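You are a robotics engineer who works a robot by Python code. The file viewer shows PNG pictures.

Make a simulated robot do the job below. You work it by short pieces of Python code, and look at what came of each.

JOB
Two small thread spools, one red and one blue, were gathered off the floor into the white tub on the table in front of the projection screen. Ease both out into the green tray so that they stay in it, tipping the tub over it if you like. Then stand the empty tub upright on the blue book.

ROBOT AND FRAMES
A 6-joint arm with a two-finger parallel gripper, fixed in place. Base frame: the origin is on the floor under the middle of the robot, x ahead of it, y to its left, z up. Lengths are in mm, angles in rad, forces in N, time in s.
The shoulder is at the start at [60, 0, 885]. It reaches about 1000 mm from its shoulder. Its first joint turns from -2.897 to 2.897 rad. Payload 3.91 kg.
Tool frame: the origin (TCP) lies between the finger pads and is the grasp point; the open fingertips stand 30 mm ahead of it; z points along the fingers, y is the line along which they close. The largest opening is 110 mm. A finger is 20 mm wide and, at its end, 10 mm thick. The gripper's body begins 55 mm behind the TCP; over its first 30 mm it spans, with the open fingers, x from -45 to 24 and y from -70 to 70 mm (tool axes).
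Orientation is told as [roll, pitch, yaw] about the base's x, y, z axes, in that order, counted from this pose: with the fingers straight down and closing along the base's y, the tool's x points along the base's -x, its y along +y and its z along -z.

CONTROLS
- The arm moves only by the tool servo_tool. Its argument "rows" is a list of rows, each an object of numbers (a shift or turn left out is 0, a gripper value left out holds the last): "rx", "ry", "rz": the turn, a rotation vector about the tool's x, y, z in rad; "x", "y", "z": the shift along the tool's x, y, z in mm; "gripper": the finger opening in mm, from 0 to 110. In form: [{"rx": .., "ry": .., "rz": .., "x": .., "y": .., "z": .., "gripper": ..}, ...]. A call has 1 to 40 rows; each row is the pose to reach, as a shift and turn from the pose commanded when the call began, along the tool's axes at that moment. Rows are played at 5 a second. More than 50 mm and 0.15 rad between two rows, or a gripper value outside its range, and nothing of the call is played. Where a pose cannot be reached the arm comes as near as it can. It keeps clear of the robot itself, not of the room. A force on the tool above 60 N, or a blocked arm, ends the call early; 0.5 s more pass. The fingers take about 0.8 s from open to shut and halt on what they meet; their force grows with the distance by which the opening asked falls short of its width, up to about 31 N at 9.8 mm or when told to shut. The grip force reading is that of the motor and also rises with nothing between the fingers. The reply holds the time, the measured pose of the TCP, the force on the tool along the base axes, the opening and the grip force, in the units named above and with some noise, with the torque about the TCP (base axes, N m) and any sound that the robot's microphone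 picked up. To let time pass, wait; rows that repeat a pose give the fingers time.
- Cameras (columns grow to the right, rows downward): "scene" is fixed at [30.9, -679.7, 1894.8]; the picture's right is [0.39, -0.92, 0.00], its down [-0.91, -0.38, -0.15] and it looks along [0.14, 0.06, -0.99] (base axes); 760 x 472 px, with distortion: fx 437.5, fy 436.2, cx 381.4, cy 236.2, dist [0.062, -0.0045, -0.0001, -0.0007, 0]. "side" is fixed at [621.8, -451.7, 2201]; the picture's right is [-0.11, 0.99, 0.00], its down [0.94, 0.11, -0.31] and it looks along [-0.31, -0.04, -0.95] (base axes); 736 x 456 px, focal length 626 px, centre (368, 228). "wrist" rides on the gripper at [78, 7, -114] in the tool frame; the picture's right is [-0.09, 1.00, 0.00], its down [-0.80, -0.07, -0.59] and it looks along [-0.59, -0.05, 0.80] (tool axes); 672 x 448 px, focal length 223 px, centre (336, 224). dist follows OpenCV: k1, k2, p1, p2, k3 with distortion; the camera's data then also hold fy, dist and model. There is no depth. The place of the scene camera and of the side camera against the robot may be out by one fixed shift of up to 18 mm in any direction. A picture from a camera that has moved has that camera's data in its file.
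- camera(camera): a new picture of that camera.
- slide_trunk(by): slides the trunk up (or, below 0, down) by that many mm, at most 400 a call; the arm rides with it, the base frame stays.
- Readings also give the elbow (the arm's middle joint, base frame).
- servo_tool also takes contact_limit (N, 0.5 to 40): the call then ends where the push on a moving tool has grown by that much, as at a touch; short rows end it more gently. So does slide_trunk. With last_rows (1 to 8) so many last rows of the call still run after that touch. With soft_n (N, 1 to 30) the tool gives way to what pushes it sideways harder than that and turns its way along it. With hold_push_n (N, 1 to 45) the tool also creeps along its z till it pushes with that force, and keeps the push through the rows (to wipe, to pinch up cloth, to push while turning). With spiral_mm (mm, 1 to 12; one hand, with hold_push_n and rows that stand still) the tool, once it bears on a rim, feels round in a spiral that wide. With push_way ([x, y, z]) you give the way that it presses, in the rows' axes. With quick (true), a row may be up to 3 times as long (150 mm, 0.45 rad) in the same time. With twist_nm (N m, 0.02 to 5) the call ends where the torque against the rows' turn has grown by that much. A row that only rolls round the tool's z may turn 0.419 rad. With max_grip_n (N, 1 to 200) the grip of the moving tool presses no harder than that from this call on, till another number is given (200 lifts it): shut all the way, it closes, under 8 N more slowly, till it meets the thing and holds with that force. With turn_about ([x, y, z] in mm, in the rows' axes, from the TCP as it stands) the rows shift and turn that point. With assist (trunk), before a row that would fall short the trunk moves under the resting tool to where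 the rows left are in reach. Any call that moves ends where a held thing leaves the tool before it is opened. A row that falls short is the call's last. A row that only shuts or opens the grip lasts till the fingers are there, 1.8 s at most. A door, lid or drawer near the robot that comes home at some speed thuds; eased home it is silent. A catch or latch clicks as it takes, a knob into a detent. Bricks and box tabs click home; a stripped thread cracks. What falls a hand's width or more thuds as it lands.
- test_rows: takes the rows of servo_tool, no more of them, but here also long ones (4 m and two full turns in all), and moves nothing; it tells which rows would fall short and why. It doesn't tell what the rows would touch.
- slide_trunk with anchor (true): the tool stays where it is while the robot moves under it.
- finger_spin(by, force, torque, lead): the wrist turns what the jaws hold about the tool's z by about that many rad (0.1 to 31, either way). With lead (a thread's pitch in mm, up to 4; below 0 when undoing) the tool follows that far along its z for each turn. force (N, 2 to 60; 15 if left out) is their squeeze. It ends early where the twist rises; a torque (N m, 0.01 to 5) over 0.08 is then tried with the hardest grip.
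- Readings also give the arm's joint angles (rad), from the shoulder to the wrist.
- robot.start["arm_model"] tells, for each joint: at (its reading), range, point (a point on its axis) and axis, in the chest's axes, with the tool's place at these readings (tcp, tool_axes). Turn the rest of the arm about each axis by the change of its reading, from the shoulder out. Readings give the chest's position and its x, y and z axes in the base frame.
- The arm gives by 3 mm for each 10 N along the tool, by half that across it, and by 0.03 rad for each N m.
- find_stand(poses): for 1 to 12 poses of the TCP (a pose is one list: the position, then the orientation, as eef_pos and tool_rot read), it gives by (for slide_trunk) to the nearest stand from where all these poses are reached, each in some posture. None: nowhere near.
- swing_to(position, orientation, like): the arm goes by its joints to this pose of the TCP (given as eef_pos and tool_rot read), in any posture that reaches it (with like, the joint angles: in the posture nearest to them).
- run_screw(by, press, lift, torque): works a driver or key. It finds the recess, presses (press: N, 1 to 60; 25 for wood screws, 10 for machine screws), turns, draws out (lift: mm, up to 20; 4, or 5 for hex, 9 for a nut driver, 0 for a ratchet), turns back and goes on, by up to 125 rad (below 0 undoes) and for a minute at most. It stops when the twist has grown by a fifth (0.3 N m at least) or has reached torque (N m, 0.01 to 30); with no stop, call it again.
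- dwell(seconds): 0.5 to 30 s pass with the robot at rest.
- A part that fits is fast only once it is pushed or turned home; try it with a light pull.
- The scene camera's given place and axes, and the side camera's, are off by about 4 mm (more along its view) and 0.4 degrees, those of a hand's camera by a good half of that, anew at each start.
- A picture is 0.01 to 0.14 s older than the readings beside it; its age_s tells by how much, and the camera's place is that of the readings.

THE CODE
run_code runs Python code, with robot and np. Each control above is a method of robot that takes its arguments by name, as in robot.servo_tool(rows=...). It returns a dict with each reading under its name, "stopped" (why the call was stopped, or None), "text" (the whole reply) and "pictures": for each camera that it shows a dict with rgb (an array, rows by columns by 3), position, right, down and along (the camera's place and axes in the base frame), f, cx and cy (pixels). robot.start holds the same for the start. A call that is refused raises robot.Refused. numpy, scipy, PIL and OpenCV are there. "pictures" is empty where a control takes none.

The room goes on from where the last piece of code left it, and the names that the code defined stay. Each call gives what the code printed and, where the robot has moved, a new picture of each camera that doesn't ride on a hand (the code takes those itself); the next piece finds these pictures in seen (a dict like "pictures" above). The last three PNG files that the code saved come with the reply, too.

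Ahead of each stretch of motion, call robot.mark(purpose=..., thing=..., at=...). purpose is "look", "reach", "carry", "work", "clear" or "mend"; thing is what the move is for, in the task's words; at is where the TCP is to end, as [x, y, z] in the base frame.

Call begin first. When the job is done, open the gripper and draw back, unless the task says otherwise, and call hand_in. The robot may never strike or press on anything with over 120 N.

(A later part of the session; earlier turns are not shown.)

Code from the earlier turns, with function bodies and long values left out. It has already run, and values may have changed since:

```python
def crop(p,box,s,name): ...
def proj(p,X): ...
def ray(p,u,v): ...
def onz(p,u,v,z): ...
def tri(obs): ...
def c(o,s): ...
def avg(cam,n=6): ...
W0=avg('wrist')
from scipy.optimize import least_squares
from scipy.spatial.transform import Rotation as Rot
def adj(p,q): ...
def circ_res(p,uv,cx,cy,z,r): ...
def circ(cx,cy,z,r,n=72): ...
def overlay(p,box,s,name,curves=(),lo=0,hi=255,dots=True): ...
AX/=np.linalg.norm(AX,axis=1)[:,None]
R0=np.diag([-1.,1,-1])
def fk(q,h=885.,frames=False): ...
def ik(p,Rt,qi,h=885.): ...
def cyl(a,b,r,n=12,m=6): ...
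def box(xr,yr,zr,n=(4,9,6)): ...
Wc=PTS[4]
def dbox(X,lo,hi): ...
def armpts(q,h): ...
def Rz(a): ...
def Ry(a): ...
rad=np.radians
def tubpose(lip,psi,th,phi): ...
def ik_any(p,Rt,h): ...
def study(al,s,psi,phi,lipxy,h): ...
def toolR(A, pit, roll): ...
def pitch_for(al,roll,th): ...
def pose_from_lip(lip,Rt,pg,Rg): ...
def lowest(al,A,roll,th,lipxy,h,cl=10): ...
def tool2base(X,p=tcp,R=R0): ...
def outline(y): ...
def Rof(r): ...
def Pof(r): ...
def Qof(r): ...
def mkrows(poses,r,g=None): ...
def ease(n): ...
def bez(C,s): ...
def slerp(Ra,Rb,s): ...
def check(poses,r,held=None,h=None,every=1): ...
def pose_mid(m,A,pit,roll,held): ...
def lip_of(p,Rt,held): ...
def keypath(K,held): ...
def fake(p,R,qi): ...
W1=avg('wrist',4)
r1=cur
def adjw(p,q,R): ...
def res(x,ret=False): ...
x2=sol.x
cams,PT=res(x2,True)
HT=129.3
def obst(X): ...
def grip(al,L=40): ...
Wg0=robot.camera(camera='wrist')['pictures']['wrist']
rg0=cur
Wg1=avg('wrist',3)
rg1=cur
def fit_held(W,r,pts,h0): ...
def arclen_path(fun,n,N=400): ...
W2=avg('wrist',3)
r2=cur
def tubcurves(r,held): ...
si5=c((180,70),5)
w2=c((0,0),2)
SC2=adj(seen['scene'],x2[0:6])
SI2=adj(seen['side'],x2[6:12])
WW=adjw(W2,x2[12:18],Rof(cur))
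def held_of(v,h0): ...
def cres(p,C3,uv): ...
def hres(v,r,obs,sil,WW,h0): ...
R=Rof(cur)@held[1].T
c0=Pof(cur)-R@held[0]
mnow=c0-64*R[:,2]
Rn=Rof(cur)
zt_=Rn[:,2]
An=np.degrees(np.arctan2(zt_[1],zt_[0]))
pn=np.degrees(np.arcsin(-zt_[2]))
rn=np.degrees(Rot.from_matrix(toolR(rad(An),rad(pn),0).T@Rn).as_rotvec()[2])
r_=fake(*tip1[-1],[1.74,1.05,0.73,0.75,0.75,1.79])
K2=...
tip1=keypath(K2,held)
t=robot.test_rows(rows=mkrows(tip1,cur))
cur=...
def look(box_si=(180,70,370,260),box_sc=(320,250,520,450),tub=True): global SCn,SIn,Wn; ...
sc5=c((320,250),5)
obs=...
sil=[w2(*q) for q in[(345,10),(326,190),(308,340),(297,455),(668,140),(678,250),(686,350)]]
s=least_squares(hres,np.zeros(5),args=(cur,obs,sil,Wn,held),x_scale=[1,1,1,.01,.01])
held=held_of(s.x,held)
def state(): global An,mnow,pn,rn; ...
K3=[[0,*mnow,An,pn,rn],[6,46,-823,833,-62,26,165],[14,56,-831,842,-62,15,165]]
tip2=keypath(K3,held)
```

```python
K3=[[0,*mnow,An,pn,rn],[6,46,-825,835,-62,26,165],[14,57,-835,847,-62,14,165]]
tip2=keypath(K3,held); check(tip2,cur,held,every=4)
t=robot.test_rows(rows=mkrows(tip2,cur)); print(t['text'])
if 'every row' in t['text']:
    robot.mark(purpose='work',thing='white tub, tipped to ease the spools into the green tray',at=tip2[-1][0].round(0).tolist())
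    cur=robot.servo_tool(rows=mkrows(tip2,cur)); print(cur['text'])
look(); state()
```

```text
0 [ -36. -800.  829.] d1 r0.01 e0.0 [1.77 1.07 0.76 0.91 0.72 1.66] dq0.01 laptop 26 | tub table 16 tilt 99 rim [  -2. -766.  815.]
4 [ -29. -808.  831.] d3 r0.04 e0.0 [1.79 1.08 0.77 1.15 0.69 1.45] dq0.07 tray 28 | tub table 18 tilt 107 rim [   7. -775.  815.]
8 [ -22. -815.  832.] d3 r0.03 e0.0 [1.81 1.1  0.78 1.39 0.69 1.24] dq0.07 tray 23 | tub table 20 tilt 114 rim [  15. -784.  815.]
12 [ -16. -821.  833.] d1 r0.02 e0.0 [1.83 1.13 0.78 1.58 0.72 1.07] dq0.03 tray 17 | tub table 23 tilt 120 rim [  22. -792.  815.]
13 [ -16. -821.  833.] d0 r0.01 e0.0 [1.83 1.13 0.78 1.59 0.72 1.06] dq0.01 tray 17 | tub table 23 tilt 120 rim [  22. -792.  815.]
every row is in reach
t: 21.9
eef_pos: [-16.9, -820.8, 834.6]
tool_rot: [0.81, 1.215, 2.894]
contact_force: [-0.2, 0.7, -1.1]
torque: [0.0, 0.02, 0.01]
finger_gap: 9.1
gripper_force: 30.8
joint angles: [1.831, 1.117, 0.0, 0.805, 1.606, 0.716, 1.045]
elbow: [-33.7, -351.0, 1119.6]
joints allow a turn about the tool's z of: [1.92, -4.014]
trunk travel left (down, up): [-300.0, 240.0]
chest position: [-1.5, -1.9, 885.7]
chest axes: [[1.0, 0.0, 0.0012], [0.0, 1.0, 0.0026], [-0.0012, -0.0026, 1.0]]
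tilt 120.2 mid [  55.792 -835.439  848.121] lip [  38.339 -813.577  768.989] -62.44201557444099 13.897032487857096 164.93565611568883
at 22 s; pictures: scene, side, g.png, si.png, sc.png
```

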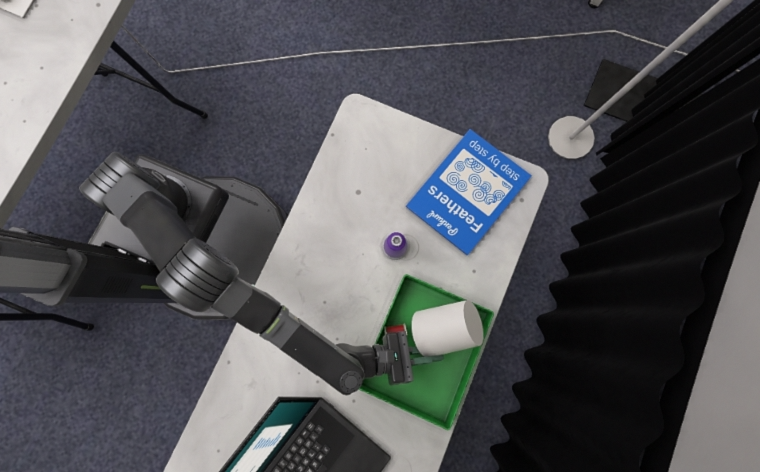

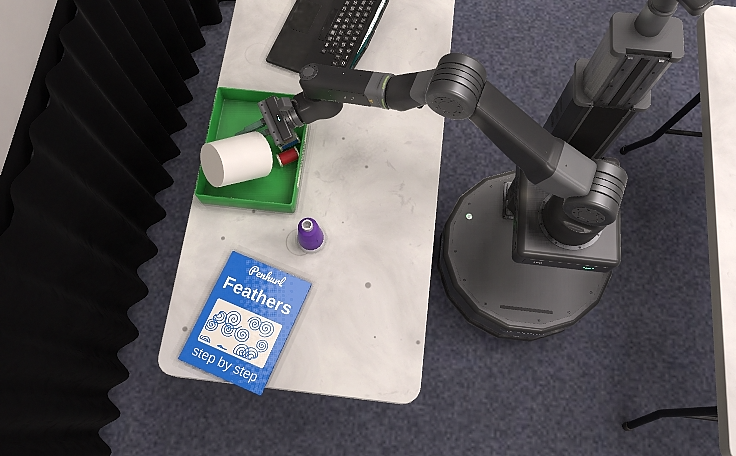

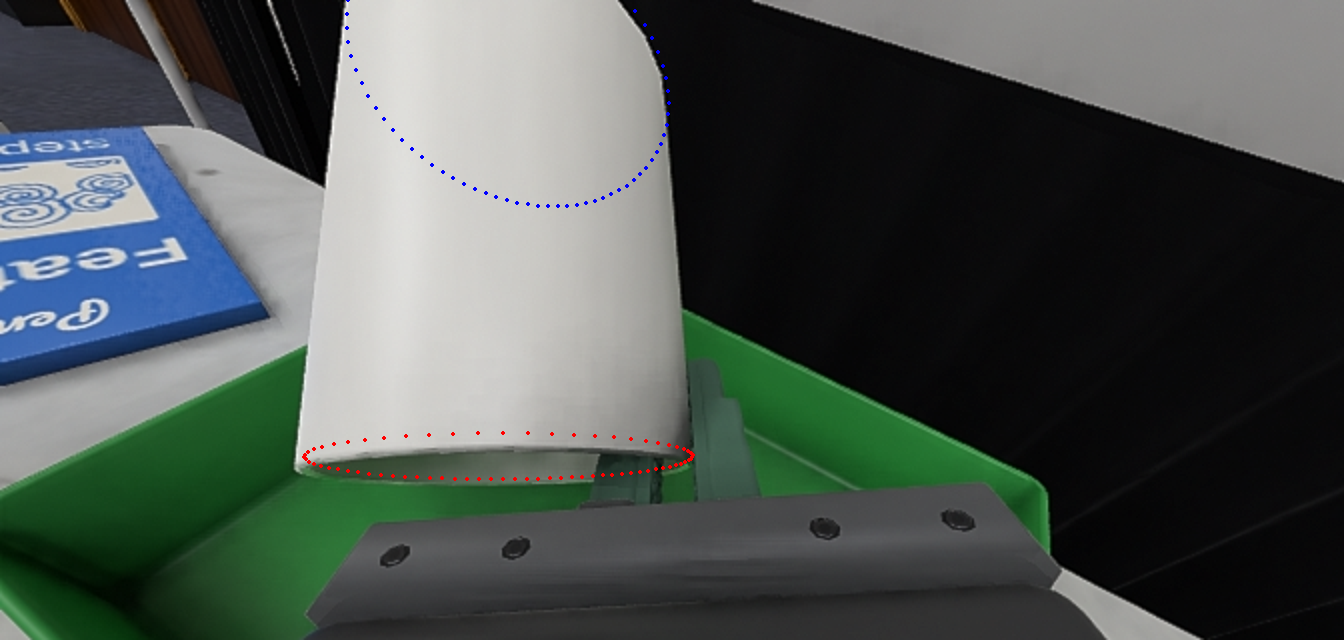

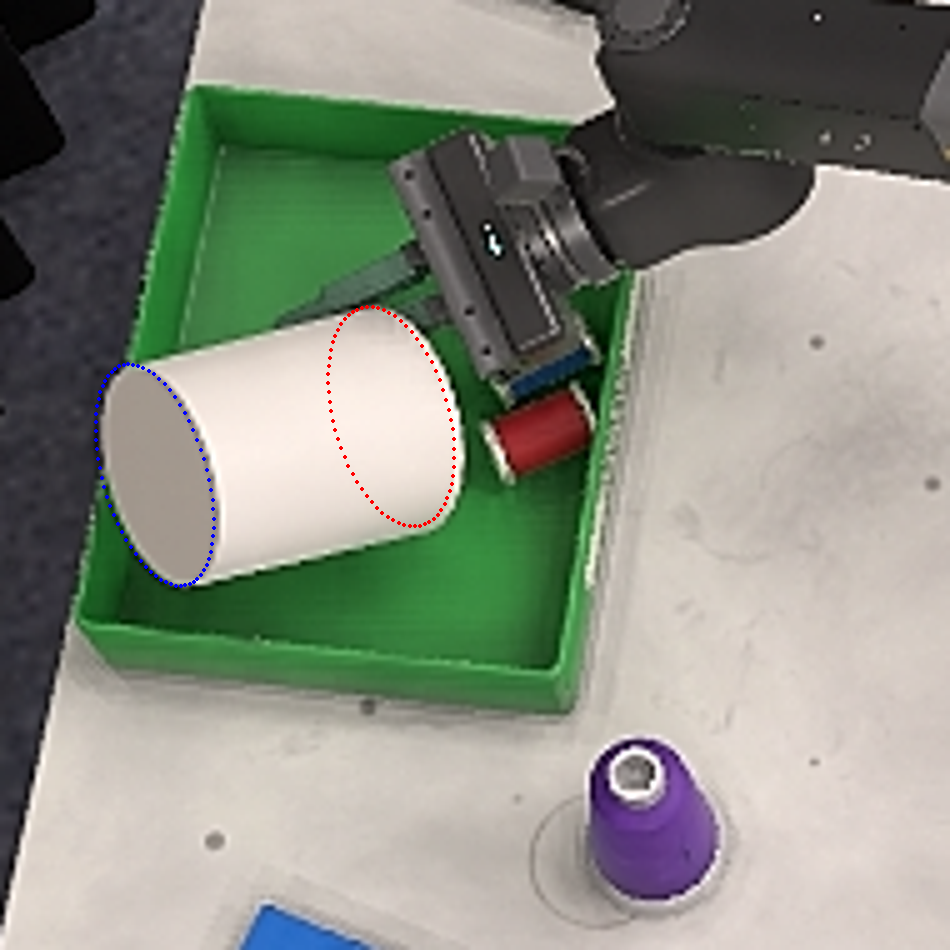

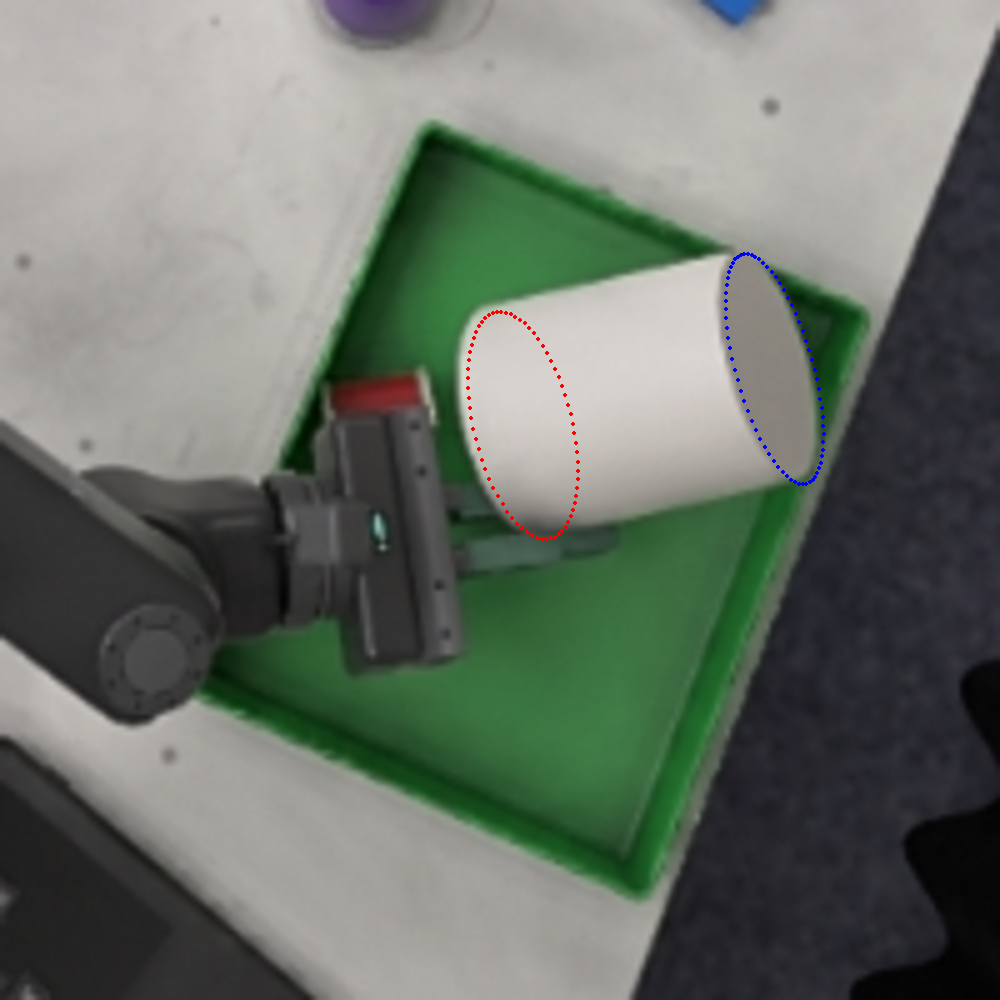

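```python
# tool pose from the wrist camera's own data (taken with the arm fully at rest)
def camM(p): return np.stack([p['right'],p['down'],p['along']],1)
Rtc=Rof(r1).T@camM(W1); ptc=Rof(r1).T@(W1['position']-Pof(r1)); print(ptc)
Rs=[];ps=[]
for W,r in((W0,robot.start),(W1,r1),(Wg0,rg0),(Wg1,rg1),(W2,r2)):
    Rs.append(Rot.from_matrix(Rof(r).T@camM(W))); ps.append(Rof(r).T@(W['position']-Pof(r))); print(ps[-1],(Rs[-1]*Rs[0].inv()).as_rotvec())
Rtc=Rs[0].as_matrix(); ptc=ps[0]
def refresh(n=4):
    global cur
    Ws=[robot.camera(camera='wrist')['pictures']['wrist'] for _ in range(n)]
    R=Rot.from_matrix([camM(W)@Rtc.T for W in Ws]).mean().as_matrix(); p=np.mean([W['position'] for W in Ws],0)-R@ptc
    print('rest pose minus reading',p-Pof(cur),Rot.from_matrix(R@Rof(cur).T).as_rotvec())
    cur=dict(cur); cur['eef_pos']=p; cur['tool_rot']=Rot.from_matrix(R@R0.T).as_euler('xyz')
refresh(); state()
bookc=np.mean([PT[k] for k in('bookTR','bookTL','bookBL','bookBR')],0); print(bookc)
def apr(Rn):
    z=Rn[:,2]; A=np.arctan2(z[1],z[0]); p=np.arcsin(-z[2]); return np.degrees([A,p,Rot.from_matrix(toolR(A,p,0).T@Rn).as_rotvec()[2]])
Ae,pe,re=apr(Rz(rad(-42))@held[1]); print(Ae,pe,re)
n=28; v=np.minimum(1,np.minimum(np.arange(1,n+1)/5,(n-np.arange(n))/6)); sr=np.cumsum(v)/v.sum()
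mE=np.r_[bookc[:2],751.6+65.3+28]
ms,e=arclen_path(lambda s:bez([mnow,mnow+[5,0,90],[200,-830,935],[bookc[0],bookc[1],935],mE],s),n)
back=[]
for m,a in zip(ms,sr):
    ap=1-(1-a)**2
    back.append(pose_mid(m,An+(Ae-An)*a,pn+(pe-pn)*ap,rn+(re-rn)*a,held))
check(back,cur,held)
print(robot.test_rows(rows=mkrows(back,cur))['text'])
```

```text
[  78.36     7.687 -113.272]
[  77.781    7.19  -112.171] [0. 0. 0.]
[  78.36     7.687 -113.272] [ 0.001 -0.001 -0.002]
[  78.824    5.235 -111.977] [ 0.001 -0.003 -0.004]
[  76.477    8.217 -113.648] [-0.001 -0.001 -0.003]
[  79.041    8.414 -113.307] [ 0.    -0.002 -0.   ]
rest pose minus reading [0.035 2.976 0.154] [0.001 0.    0.002]
tilt 120.2 mid [  55.859 -832.32   848.257] lip [  38.328 -810.442  769.146] -62.31376965742434 13.94587704780369 164.95782557119762
[ 416.932 -764.157  751.62 ]
-43.130301117073124 44.62090843569678 -1.6179903159035576
0 [ -17. -819.  838.] d3 r0.03 e0.0 [1.83 1.12 0.79 1.58 0.71 1.05] dq0.03 tray 20 | tub table 26 tilt 119 rim [  20. -790.  818.]
1 [ -18. -820.  846.] d8 r0.05 e0.0 [1.82 1.11 0.78 1.52 0.71 1.06] dq0.05 tray 27 | tub table 31 tilt 118 rim [  18. -790.  824.]
2 [ -17. -822.  858.] d12 r0.08 e0.0 [1.81 1.09 0.76 1.44 0.71 1.07] dq0.08 tray 38 | tub table 39 tilt 115 rim [  16. -792.  833.]
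3 [ -14. -825.  874.] d17 r0.11 e0.0 [1.8  1.08 0.73 1.33 0.72 1.08] dq0.10 laptop 44 | tub tray 43 tilt 112 rim [  15. -794.  846.]
4 [  -8. -829.  893.] d21 r0.14 e0.0 [1.78 1.06 0.69 1.21 0.73 1.09] dq0.12 laptop 48 | tub tray 46 tilt 107 rim [  16. -797.  861.]
5 [   3. -832.  912.] d23 r0.14 e0.0 [1.75 1.04 0.66 1.1  0.75 1.08] dq0.11 laptop 55 | tub tray 50 tilt 102 rim [  21. -800.  877.]
6 [  20. -835.  930.] d24 r0.14 e0.0 [1.72 1.02 0.63 1.   0.77 1.07] dq0.10 laptop 77 | tub tray 53 tilt 97 rim [  31. -803.  892.]
7 [  40. -837.  946.] d26 r0.14 e0.0 [1.68 1.01 0.6  0.91 0.79 1.04] dq0.09 laptop 107 | tub tray 57 tilt 92 rim [  45. -805.  906.]
8 [  64. -838.  959.] d28 r0.14 e0.0 [1.64 1.   0.57 0.82 0.81 1.01] dq0.08 laptop 138 | tub tray 61 tilt 86 rim [  62. -808.  918.]
9 [  91. -838.  970.] d29 r0.14 e0.0 [1.6  1.   0.55 0.75 0.82 0.97] dq0.07 tray 155 | tub tray 66 tilt 81 rim [  82. -809.  929.]
10 [ 120. -837.  979.] d30 r0.14 e0.0 [1.55 0.99 0.53 0.68 0.84 0.92] dq0.07 tray 161 | tub tray 73 tilt 76 rim [ 105. -810.  938.]
11 [ 150. -834.  986.] d31 r0.13 e0.0 [1.51 0.99 0.52 0.62 0.85 0.86] dq0.06 cone 155 | tub tray 81 tilt 70 rim [ 129. -811.  946.]
12 [ 182. -831.  991.] d32 r0.13 e0.0 [1.46 0.99 0.5  0.56 0.87 0.8 ] dq0.06 cone 150 | tub tray 92 tilt 65 rim [ 155. -811.  952.]
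13 [ 214. -826.  994.] d32 r0.13 e0.0 [1.41 0.99 0.49 0.51 0.88 0.73] dq0.07 cone 147 | tub book 95 tilt 59 rim [ 182. -810.  957.]
14 [ 245. -819.  995.] d32 r0.13 e0.0 [1.36 0.99 0.48 0.47 0.88 0.66] dq0.07 cone 146 | tub book 91 tilt 54 rim [ 209. -808.  961.]
15 [ 277. -812.  995.] d32 r0.13 e0.0 [1.32 0.99 0.48 0.43 0.89 0.58] dq0.08 cone 147 | tub book 87 tilt 49 rim [ 237. -806.  963.]
16 [ 307. -804.  992.] d31 r0.13 e0.0 [1.27 0.99 0.48 0.39 0.89 0.5 ] dq0.08 cone 150 | tub book 82 tilt 44 rim [ 264. -803.  964.]
17 [ 335. -795.  988.] d30 r0.13 e0.0 [1.23 1.   0.48 0.36 0.89 0.42] dq0.09 cone 154 | tub book 78 tilt 38 rim [ 290. -800.  964.]
18 [ 362. -785.  982.] d29 r0.13 e0.0 [1.19 1.   0.49 0.33 0.88 0.32] dq0.09 cone 160 | tub book 73 tilt 33 rim [ 316. -796.  961.]
19 [ 385. -775.  974.] d27 r0.13 e0.0 [1.16 1.   0.5  0.31 0.87 0.22] dq0.10 cone 165 | tub book 67 tilt 28 rim [ 339. -791.  958.]
20 [ 406. -765.  965.] d25 r0.13 e0.0 [1.13 1.01 0.52 0.3  0.85 0.11] dq0.11 cone 164 | tub book 61 tilt 23 rim [ 361. -786.  953.]
21 [ 423. -755.  953.] d23 r0.13 e0.0 [ 1.1   1.01  0.55  0.29  0.83 -0.  ] dq0.12 cone 160 | tub book 55 tilt 18 rim [ 379. -781.  946.]
22 [ 435. -745.  941.] d20 r0.13 e0.0 [ 1.08  1.    0.58  0.29  0.8  -0.13] dq0.13 cone 153 | tub book 48 tilt 13 rim [ 394. -776.  938.]
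23 [ 443. -738.  928.] d17 r0.11 e0.0 [ 1.07  1.    0.62  0.3   0.77 -0.25] dq0.11 cone 145 | tub book 41 tilt 8 rim [ 405. -772.  929.]
24 [ 447. -732.  917.] d13 r0.09 e0.0 [ 1.06  1.    0.65  0.31  0.74 -0.34] dq0.10 cone 136 | tub book 35 tilt 5 rim [ 411. -768.  921.]
25 [ 448. -728.  908.] d10 r0.07 e0.0 [ 1.06  1.    0.67  0.32  0.72 -0.42] dq0.08 cone 129 | tub book 31 tilt 3 rim [ 415. -766.  914.]
26 [ 449. -726.  903.] d6 r0.04 e0.0 [ 1.06  1.    0.68  0.33  0.71 -0.48] dq0.05 cone 124 | tub book 28 tilt 1 rim [ 416. -765.  910.]
27 [ 449. -725.  901.] d2 r0.02 e0.0 [ 1.06  1.    0.69  0.33  0.71 -0.5 ] dq0.03 cone 121 | tub book 28 tilt 0 rim [ 417. -764.  909.]
every row is in reach
at 22 s; pictures: scene, side
```

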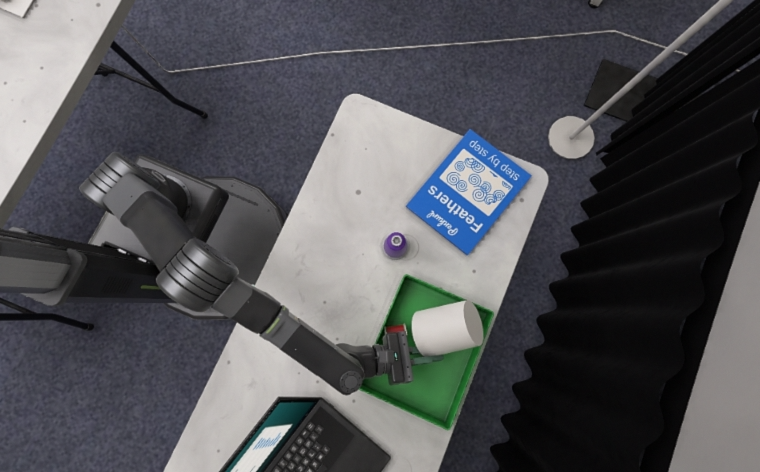

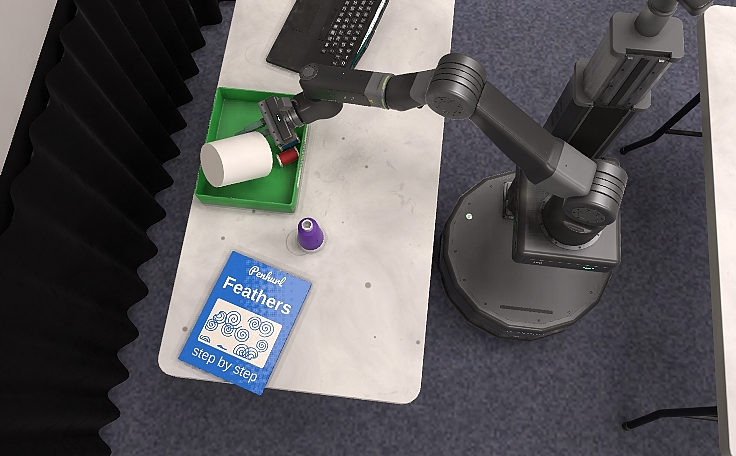

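```python
robot.mark(purpose='carry',thing='empty white tub, onto the blue book',at=(back[-1][0]-[0,0,28]).round(0).tolist())
cur=robot.servo_tool(rows=mkrows(back,cur)); print(cur['text'])
refresh(); state()
look((150,220,340,410),(370,110,570,310))
```

```text
t: 28.4
eef_pos: [449.2, -729.7, 901.3]
tool_rot: [-0.026, -0.79, -0.714]
contact_force: [-0.3, -0.2, -0.5]
torque: [0.05, -0.03, 0.03]
finger_gap: 9.1
gripper_force: 31.0
joint angles: [1.058, 1.004, 0.0, 0.681, 0.333, 0.716, -0.501]
elbow: [222.8, -290.9, 1159.2]
joints allow a turn about the tool's z of: [3.491, -2.443]
trunk travel left (down, up): [-300.0, 240.0]
chest position: [1.4, -1.7, 885.6]
chest axes: [[1.0, 0.0, -0.0006], [0.0, 1.0, 0.0023], [0.0006, -0.0023, 1.0]]
rest pose minus reading [ 1.053  1.673 -0.493] [-0.003 -0.     0.002]
tilt 0.0 mid [ 418.685 -767.56   844.934] lip [ 425.836 -713.723  908.925] -42.99493934242084 44.61562398939582 -1.628427325945665
at 28 s; pictures: scene, side, g.png, si.png, sc.png
```

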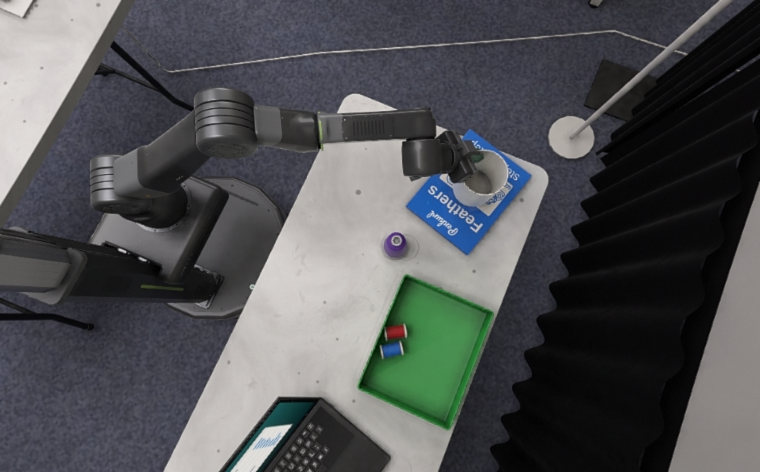

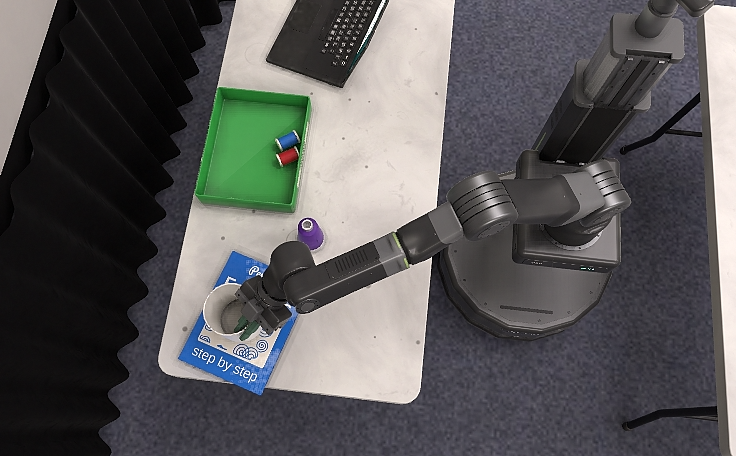

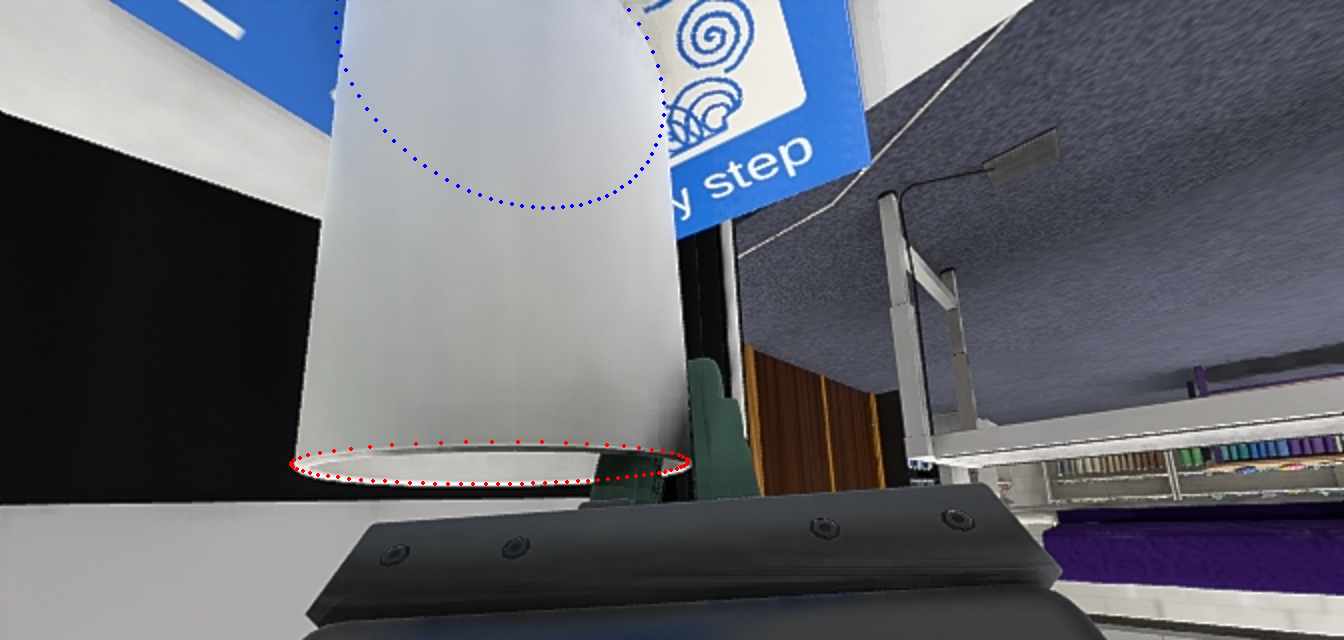

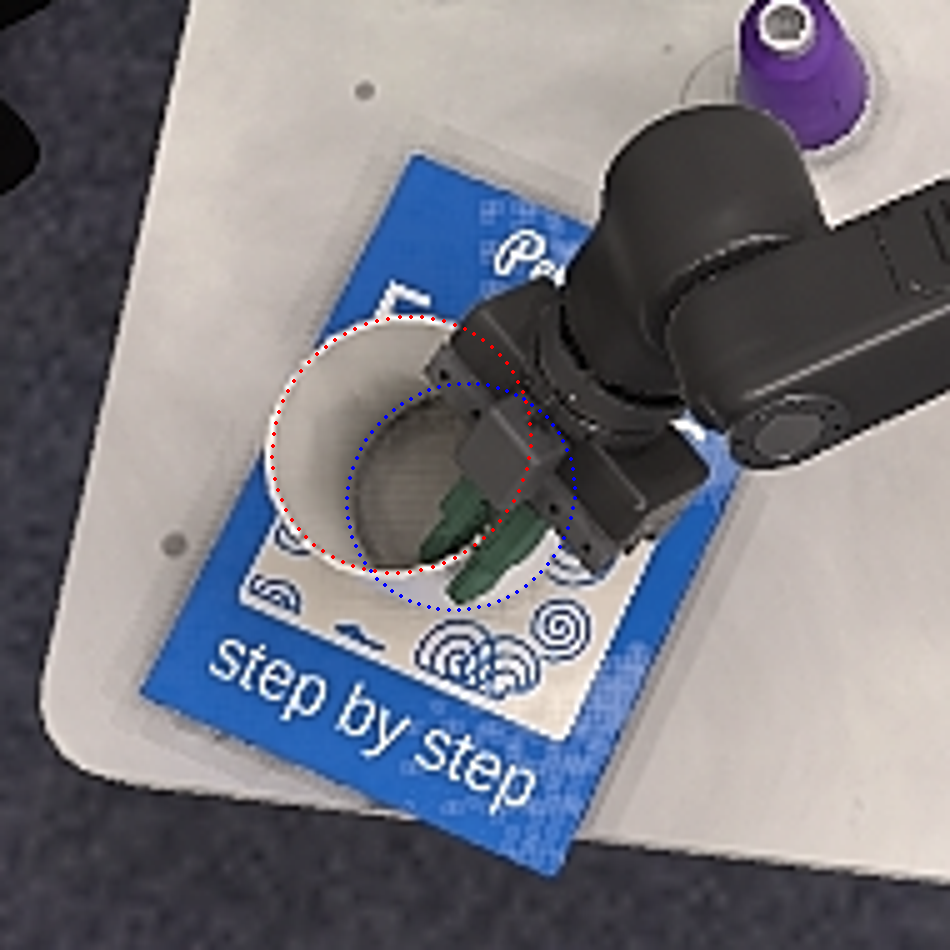

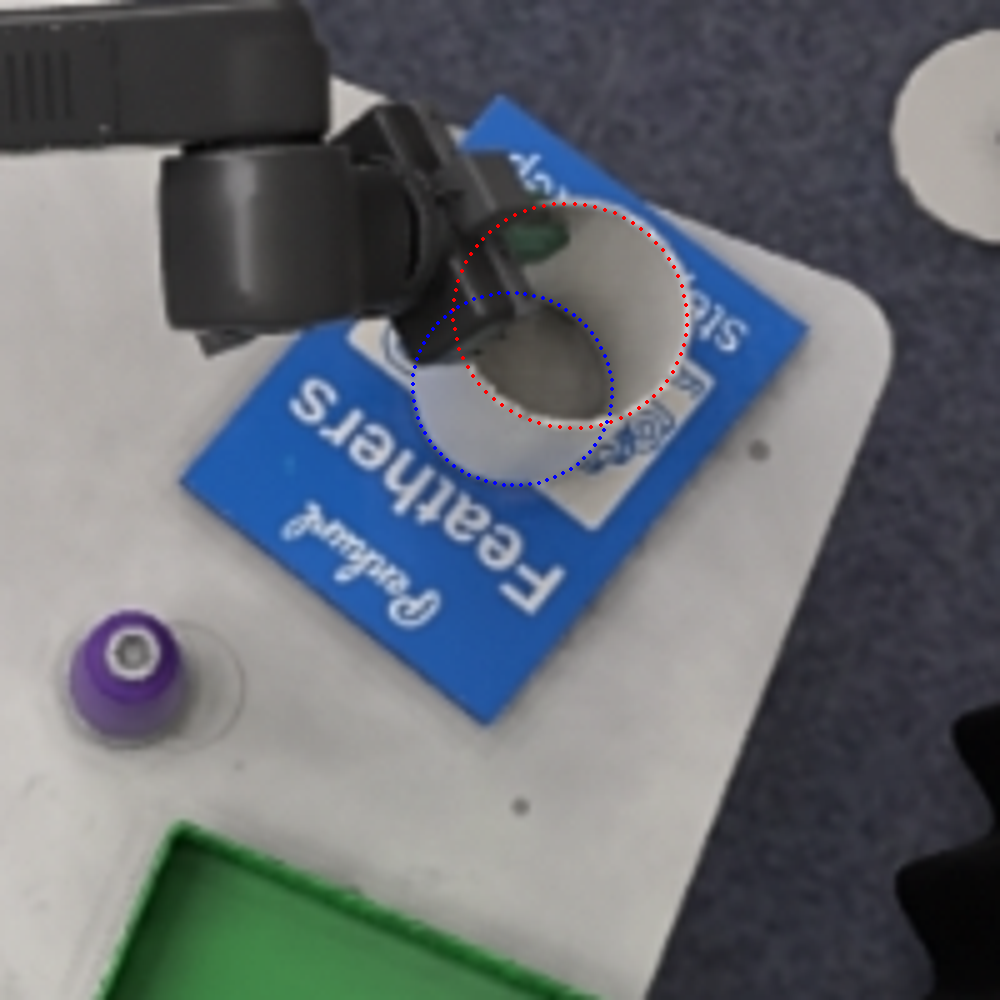

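```python
p0=Pof(cur); Rn=Rof(cur)
down=[(p0-[0,0,d],Rn) for d in (4,9,14,19,23,26,28.5,31,33,35)]
cur=robot.servo_tool(rows=mkrows(down,cur),contact_limit=2.5); print(cur['stopped']); print(cur['text'])
refresh(); state()
look((150,220,340,410),(370,110,570,310))
```

```text
stopped in row 9: the force on the tool changed by as much as was asked; the commanded pose now lies on the row's line, as far along as the tool got
t: 30.7
eef_pos: [450.9, -727.7, 873.5]
tool_rot: [-0.032, -0.795, -0.709]
contact_force: [-0.5, 0.5, 0.1]
torque: [-0.04, 0.01, 0.0]
finger_gap: 9.1
gripper_force: 30.6
joint angles: [1.058, 1.026, 0.0, 0.716, 0.354, 0.658, -0.531]
elbow: [227.7, -299.3, 1151.5]
joints allow a turn about the tool's z of: [3.491, -2.443]
trunk travel left (down, up): [-300.0, 240.0]
chest position: [1.4, -1.6, 885.6]
chest axes: [[1.0, 0.0, -0.0007], [0.0, 1.0, 0.0022], [0.0007, -0.0022, 1.0]]
stopped in row 9: the force on the tool changed by as much as was asked; the commanded pose now lies on the row's line, as far along as the tool got
rest pose minus reading [-1.389 -1.296  0.249] [-0.001  0.    -0.002]
tilt 0.3 mid [ 417.845 -768.672  818.032] lip [ 407.729 -715.     881.762] -43.36998341001883 44.3910273708724 -1.8525113106864906
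at 31 s; pictures: scene, side, g.png, si.png, sc.png
```

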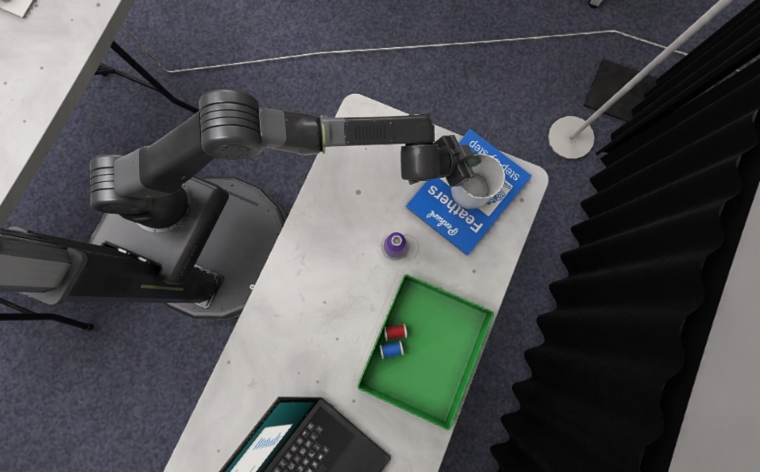

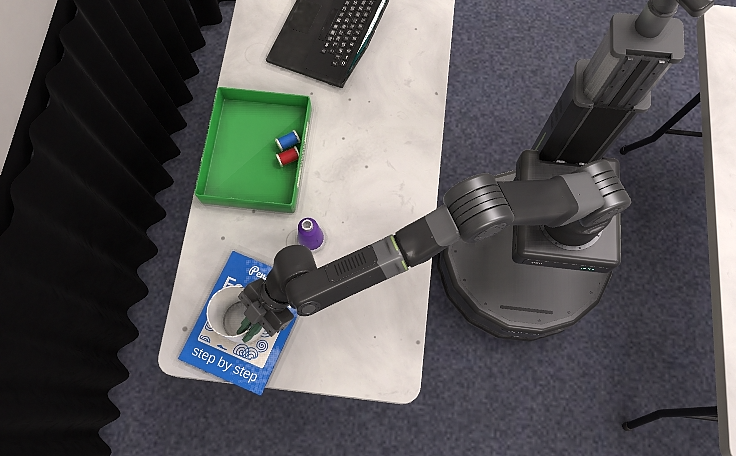

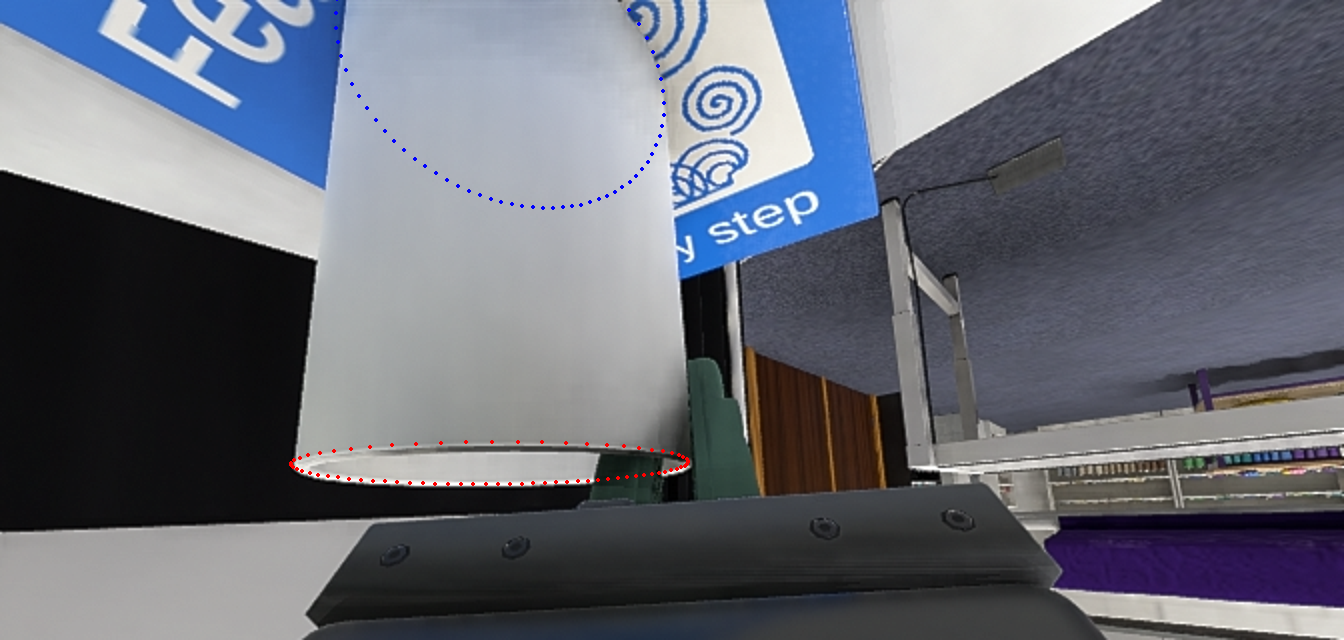

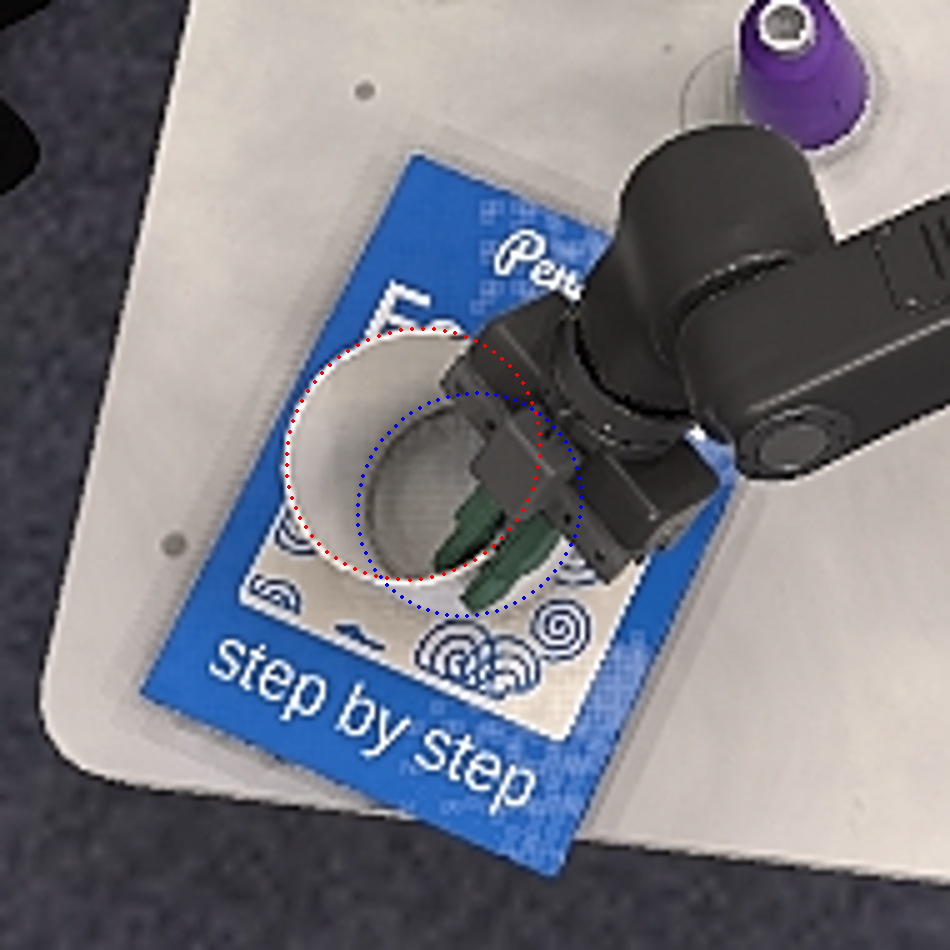

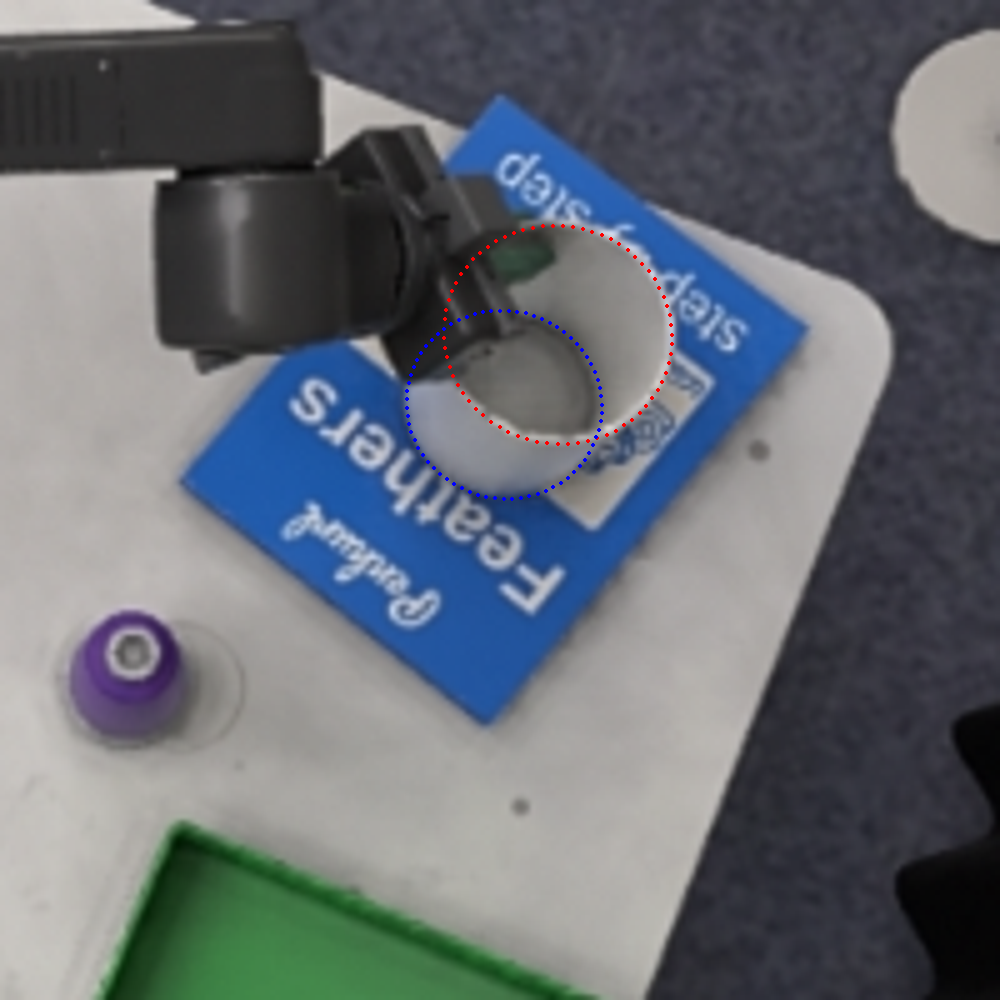

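```python
p0=Pof(cur); Rn=Rof(cur); hd=Rn[:,2]*[1,1,0]; hd/=np.linalg.norm(hd)
pend=p0+[0,0,150]-hd*110+np.array([10,45,0])
ret=[(bez([p0,p0+[0,0,70]-hd*20,p0+[0,0,130]-hd*50,pend],s),Rn) for s in ease(10)]
g=[32 if p[2]-p0[2]<60 else None for p,_ in ret]; k=sum(a is not None for a in g); g=[32]*k+list(np.linspace(32,110,len(ret)-k+1)[1:])
check(ret,cur,every=3); print(g)
robot.mark(purpose='clear',thing='empty white tub on the blue book',at=pend.round(0).tolist())
cur=robot.servo_tool(rows=[{'gripper':32}]); print(cur['finger_gap'],cur['contact_force'])
if cur['finger_gap']>27:
    cur=robot.servo_tool(rows=mkrows(ret,{'eef_pos':p0,'tool_rot':Rot.from_matrix(Rn@R0.T).as_euler('xyz')},g=g)); print(cur['text'])
look((150,70,360,410),(340,110,570,440),tub=False)
cv=[(circ(417.8,-768.7,751.6,52),'blue'),(circ(417.8,-768.7,751.6+HT,54),'red')]
overlay(SIn,(150,70,360,410),3,'si.png',cv); overlay(SCn,(340,110,570,440),3,'sc.png',cv); overlay(Wn,(0,0,672,320),2,'g.png',cv)
```

```text
0 [ 448. -728.  879.] d5 r0.00 e0.0 [ 1.06  1.03  0.7   0.35  0.67 -0.53] dq0.01 cone 110 
3 [ 432. -710.  941.] d29 r0.00 e0.0 [ 1.07  0.92  0.74  0.33  0.74 -0.5 ] dq0.05 cone 131 
6 [ 399. -654. 1007.] d30 r0.00 e0.0 [ 1.07  0.71  0.92  0.32  0.76 -0.49] dq0.08 cone 176 
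9 [ 380. -608. 1024.] d7 r0.00 e0.1 [ 1.06  0.59  1.08  0.33  0.73 -0.5 ] dq0.02 cone 203 
[32, 32, 32, np.float64(43.14285714285714), np.float64(54.285714285714285), np.float64(65.42857142857143), np.float64(76.57142857142857), np.float64(87.71428571428571), np.float64(98.85714285714286), np.float64(110.0)]
32.1 [0.2, 0.1, -0.6]
t: 33.8
eef_pos: [380.1, -608.3, 1022.3]
tool_rot: [-0.029, -0.796, -0.716]
contact_force: [-0.4, 0.6, -0.8]
torque: [-0.02, 0.03, 0.0]
finger_gap: 110.1
gripper_force: 0.0
joint angles: [1.059, 0.578, 0.0, 1.089, 0.325, 0.73, -0.49]
elbow: [152.6, -169.0, 1271.3]
joints allow a turn about the tool's z of: [3.491, -2.443]
trunk travel left (down, up): [-300.0, 240.0]
chest position: [1.2, -1.4, 885.1]
chest axes: [[1.0, 0.0, -0.0003], [0.0, 1.0, 0.0016], [0.0003, -0.0016, 1.0]]
at 34 s; pictures: scene, side, si.png, sc.png, g.png
```

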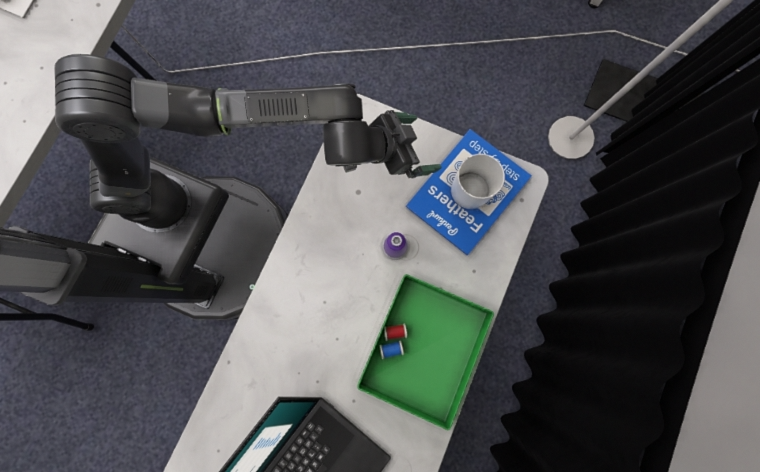

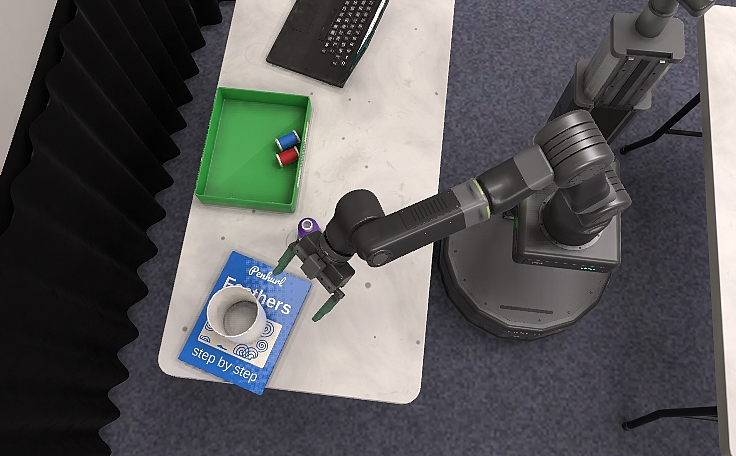

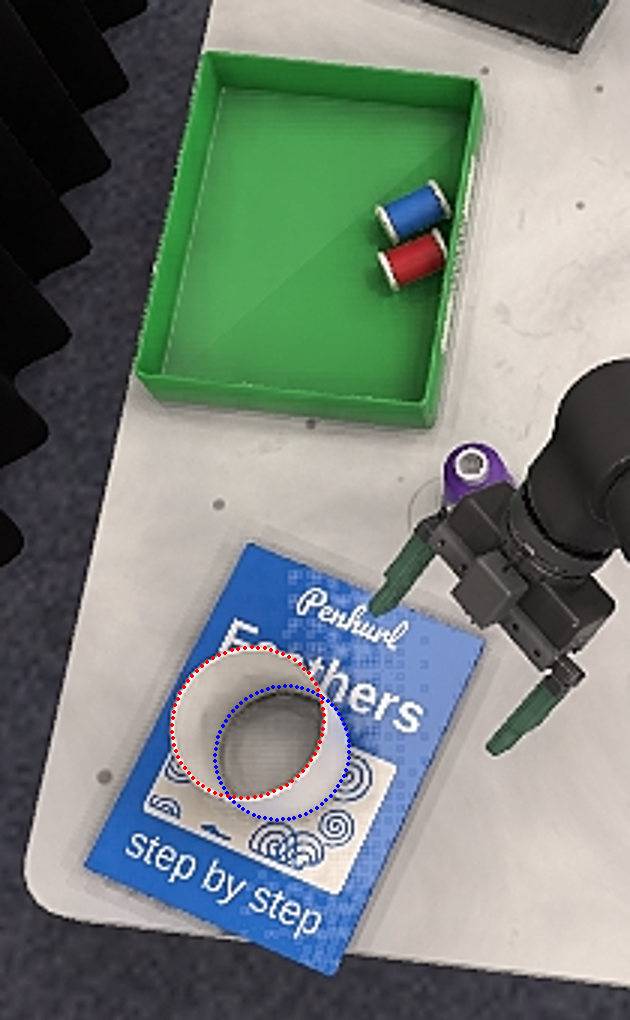

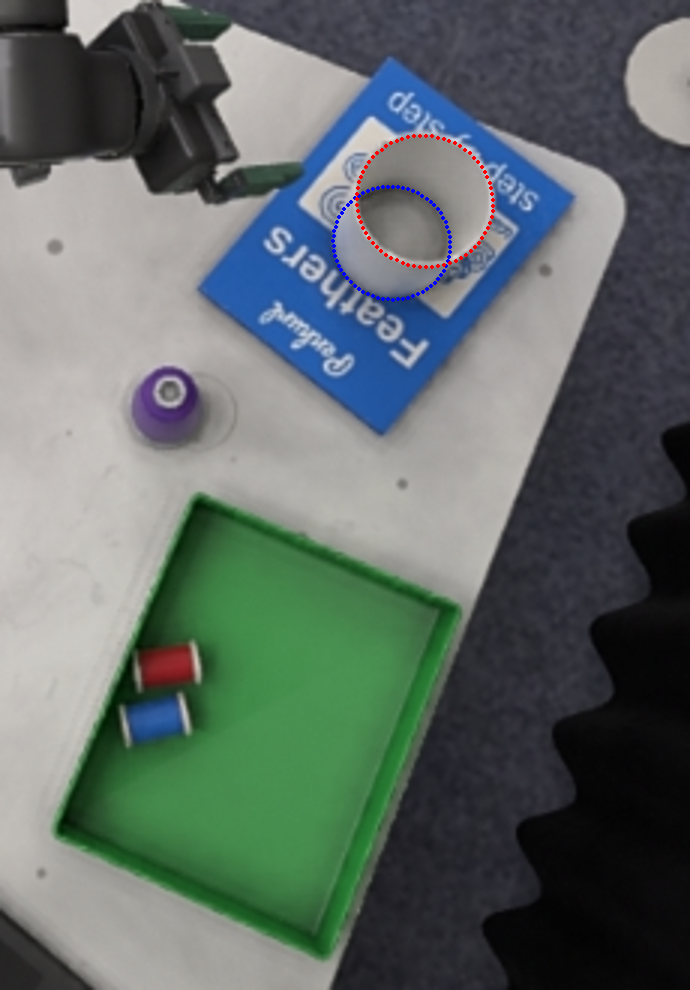

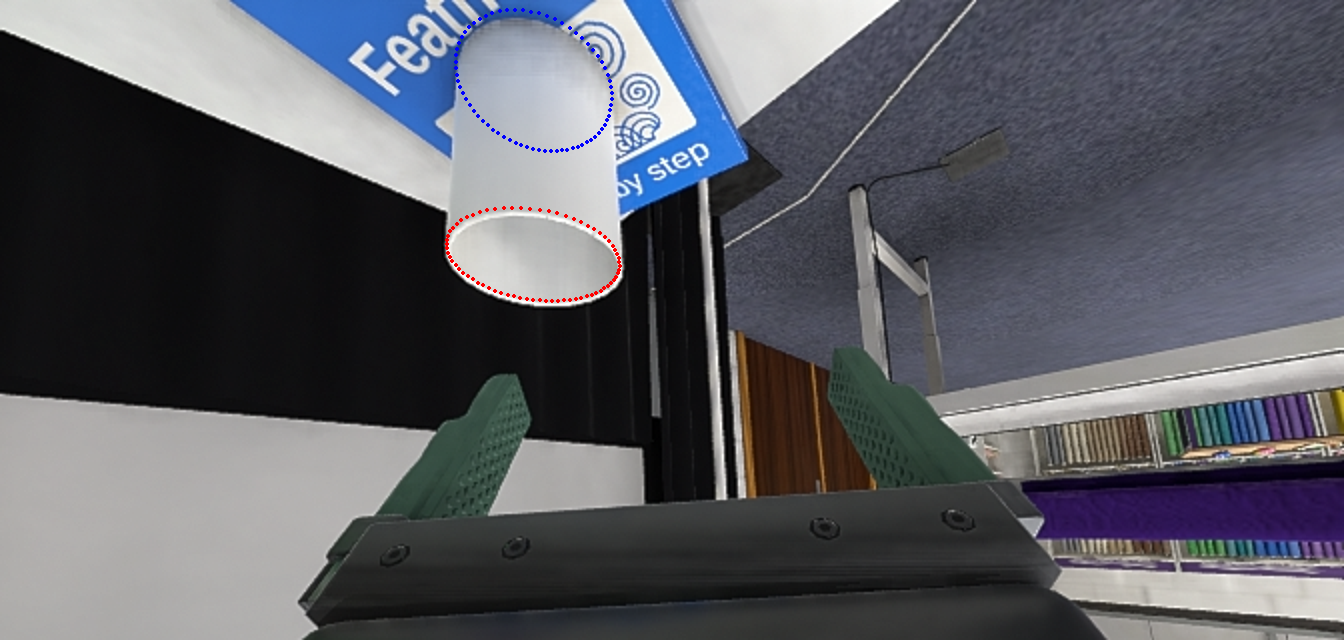

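Request:
hand_in()

```text
Handed in.
```

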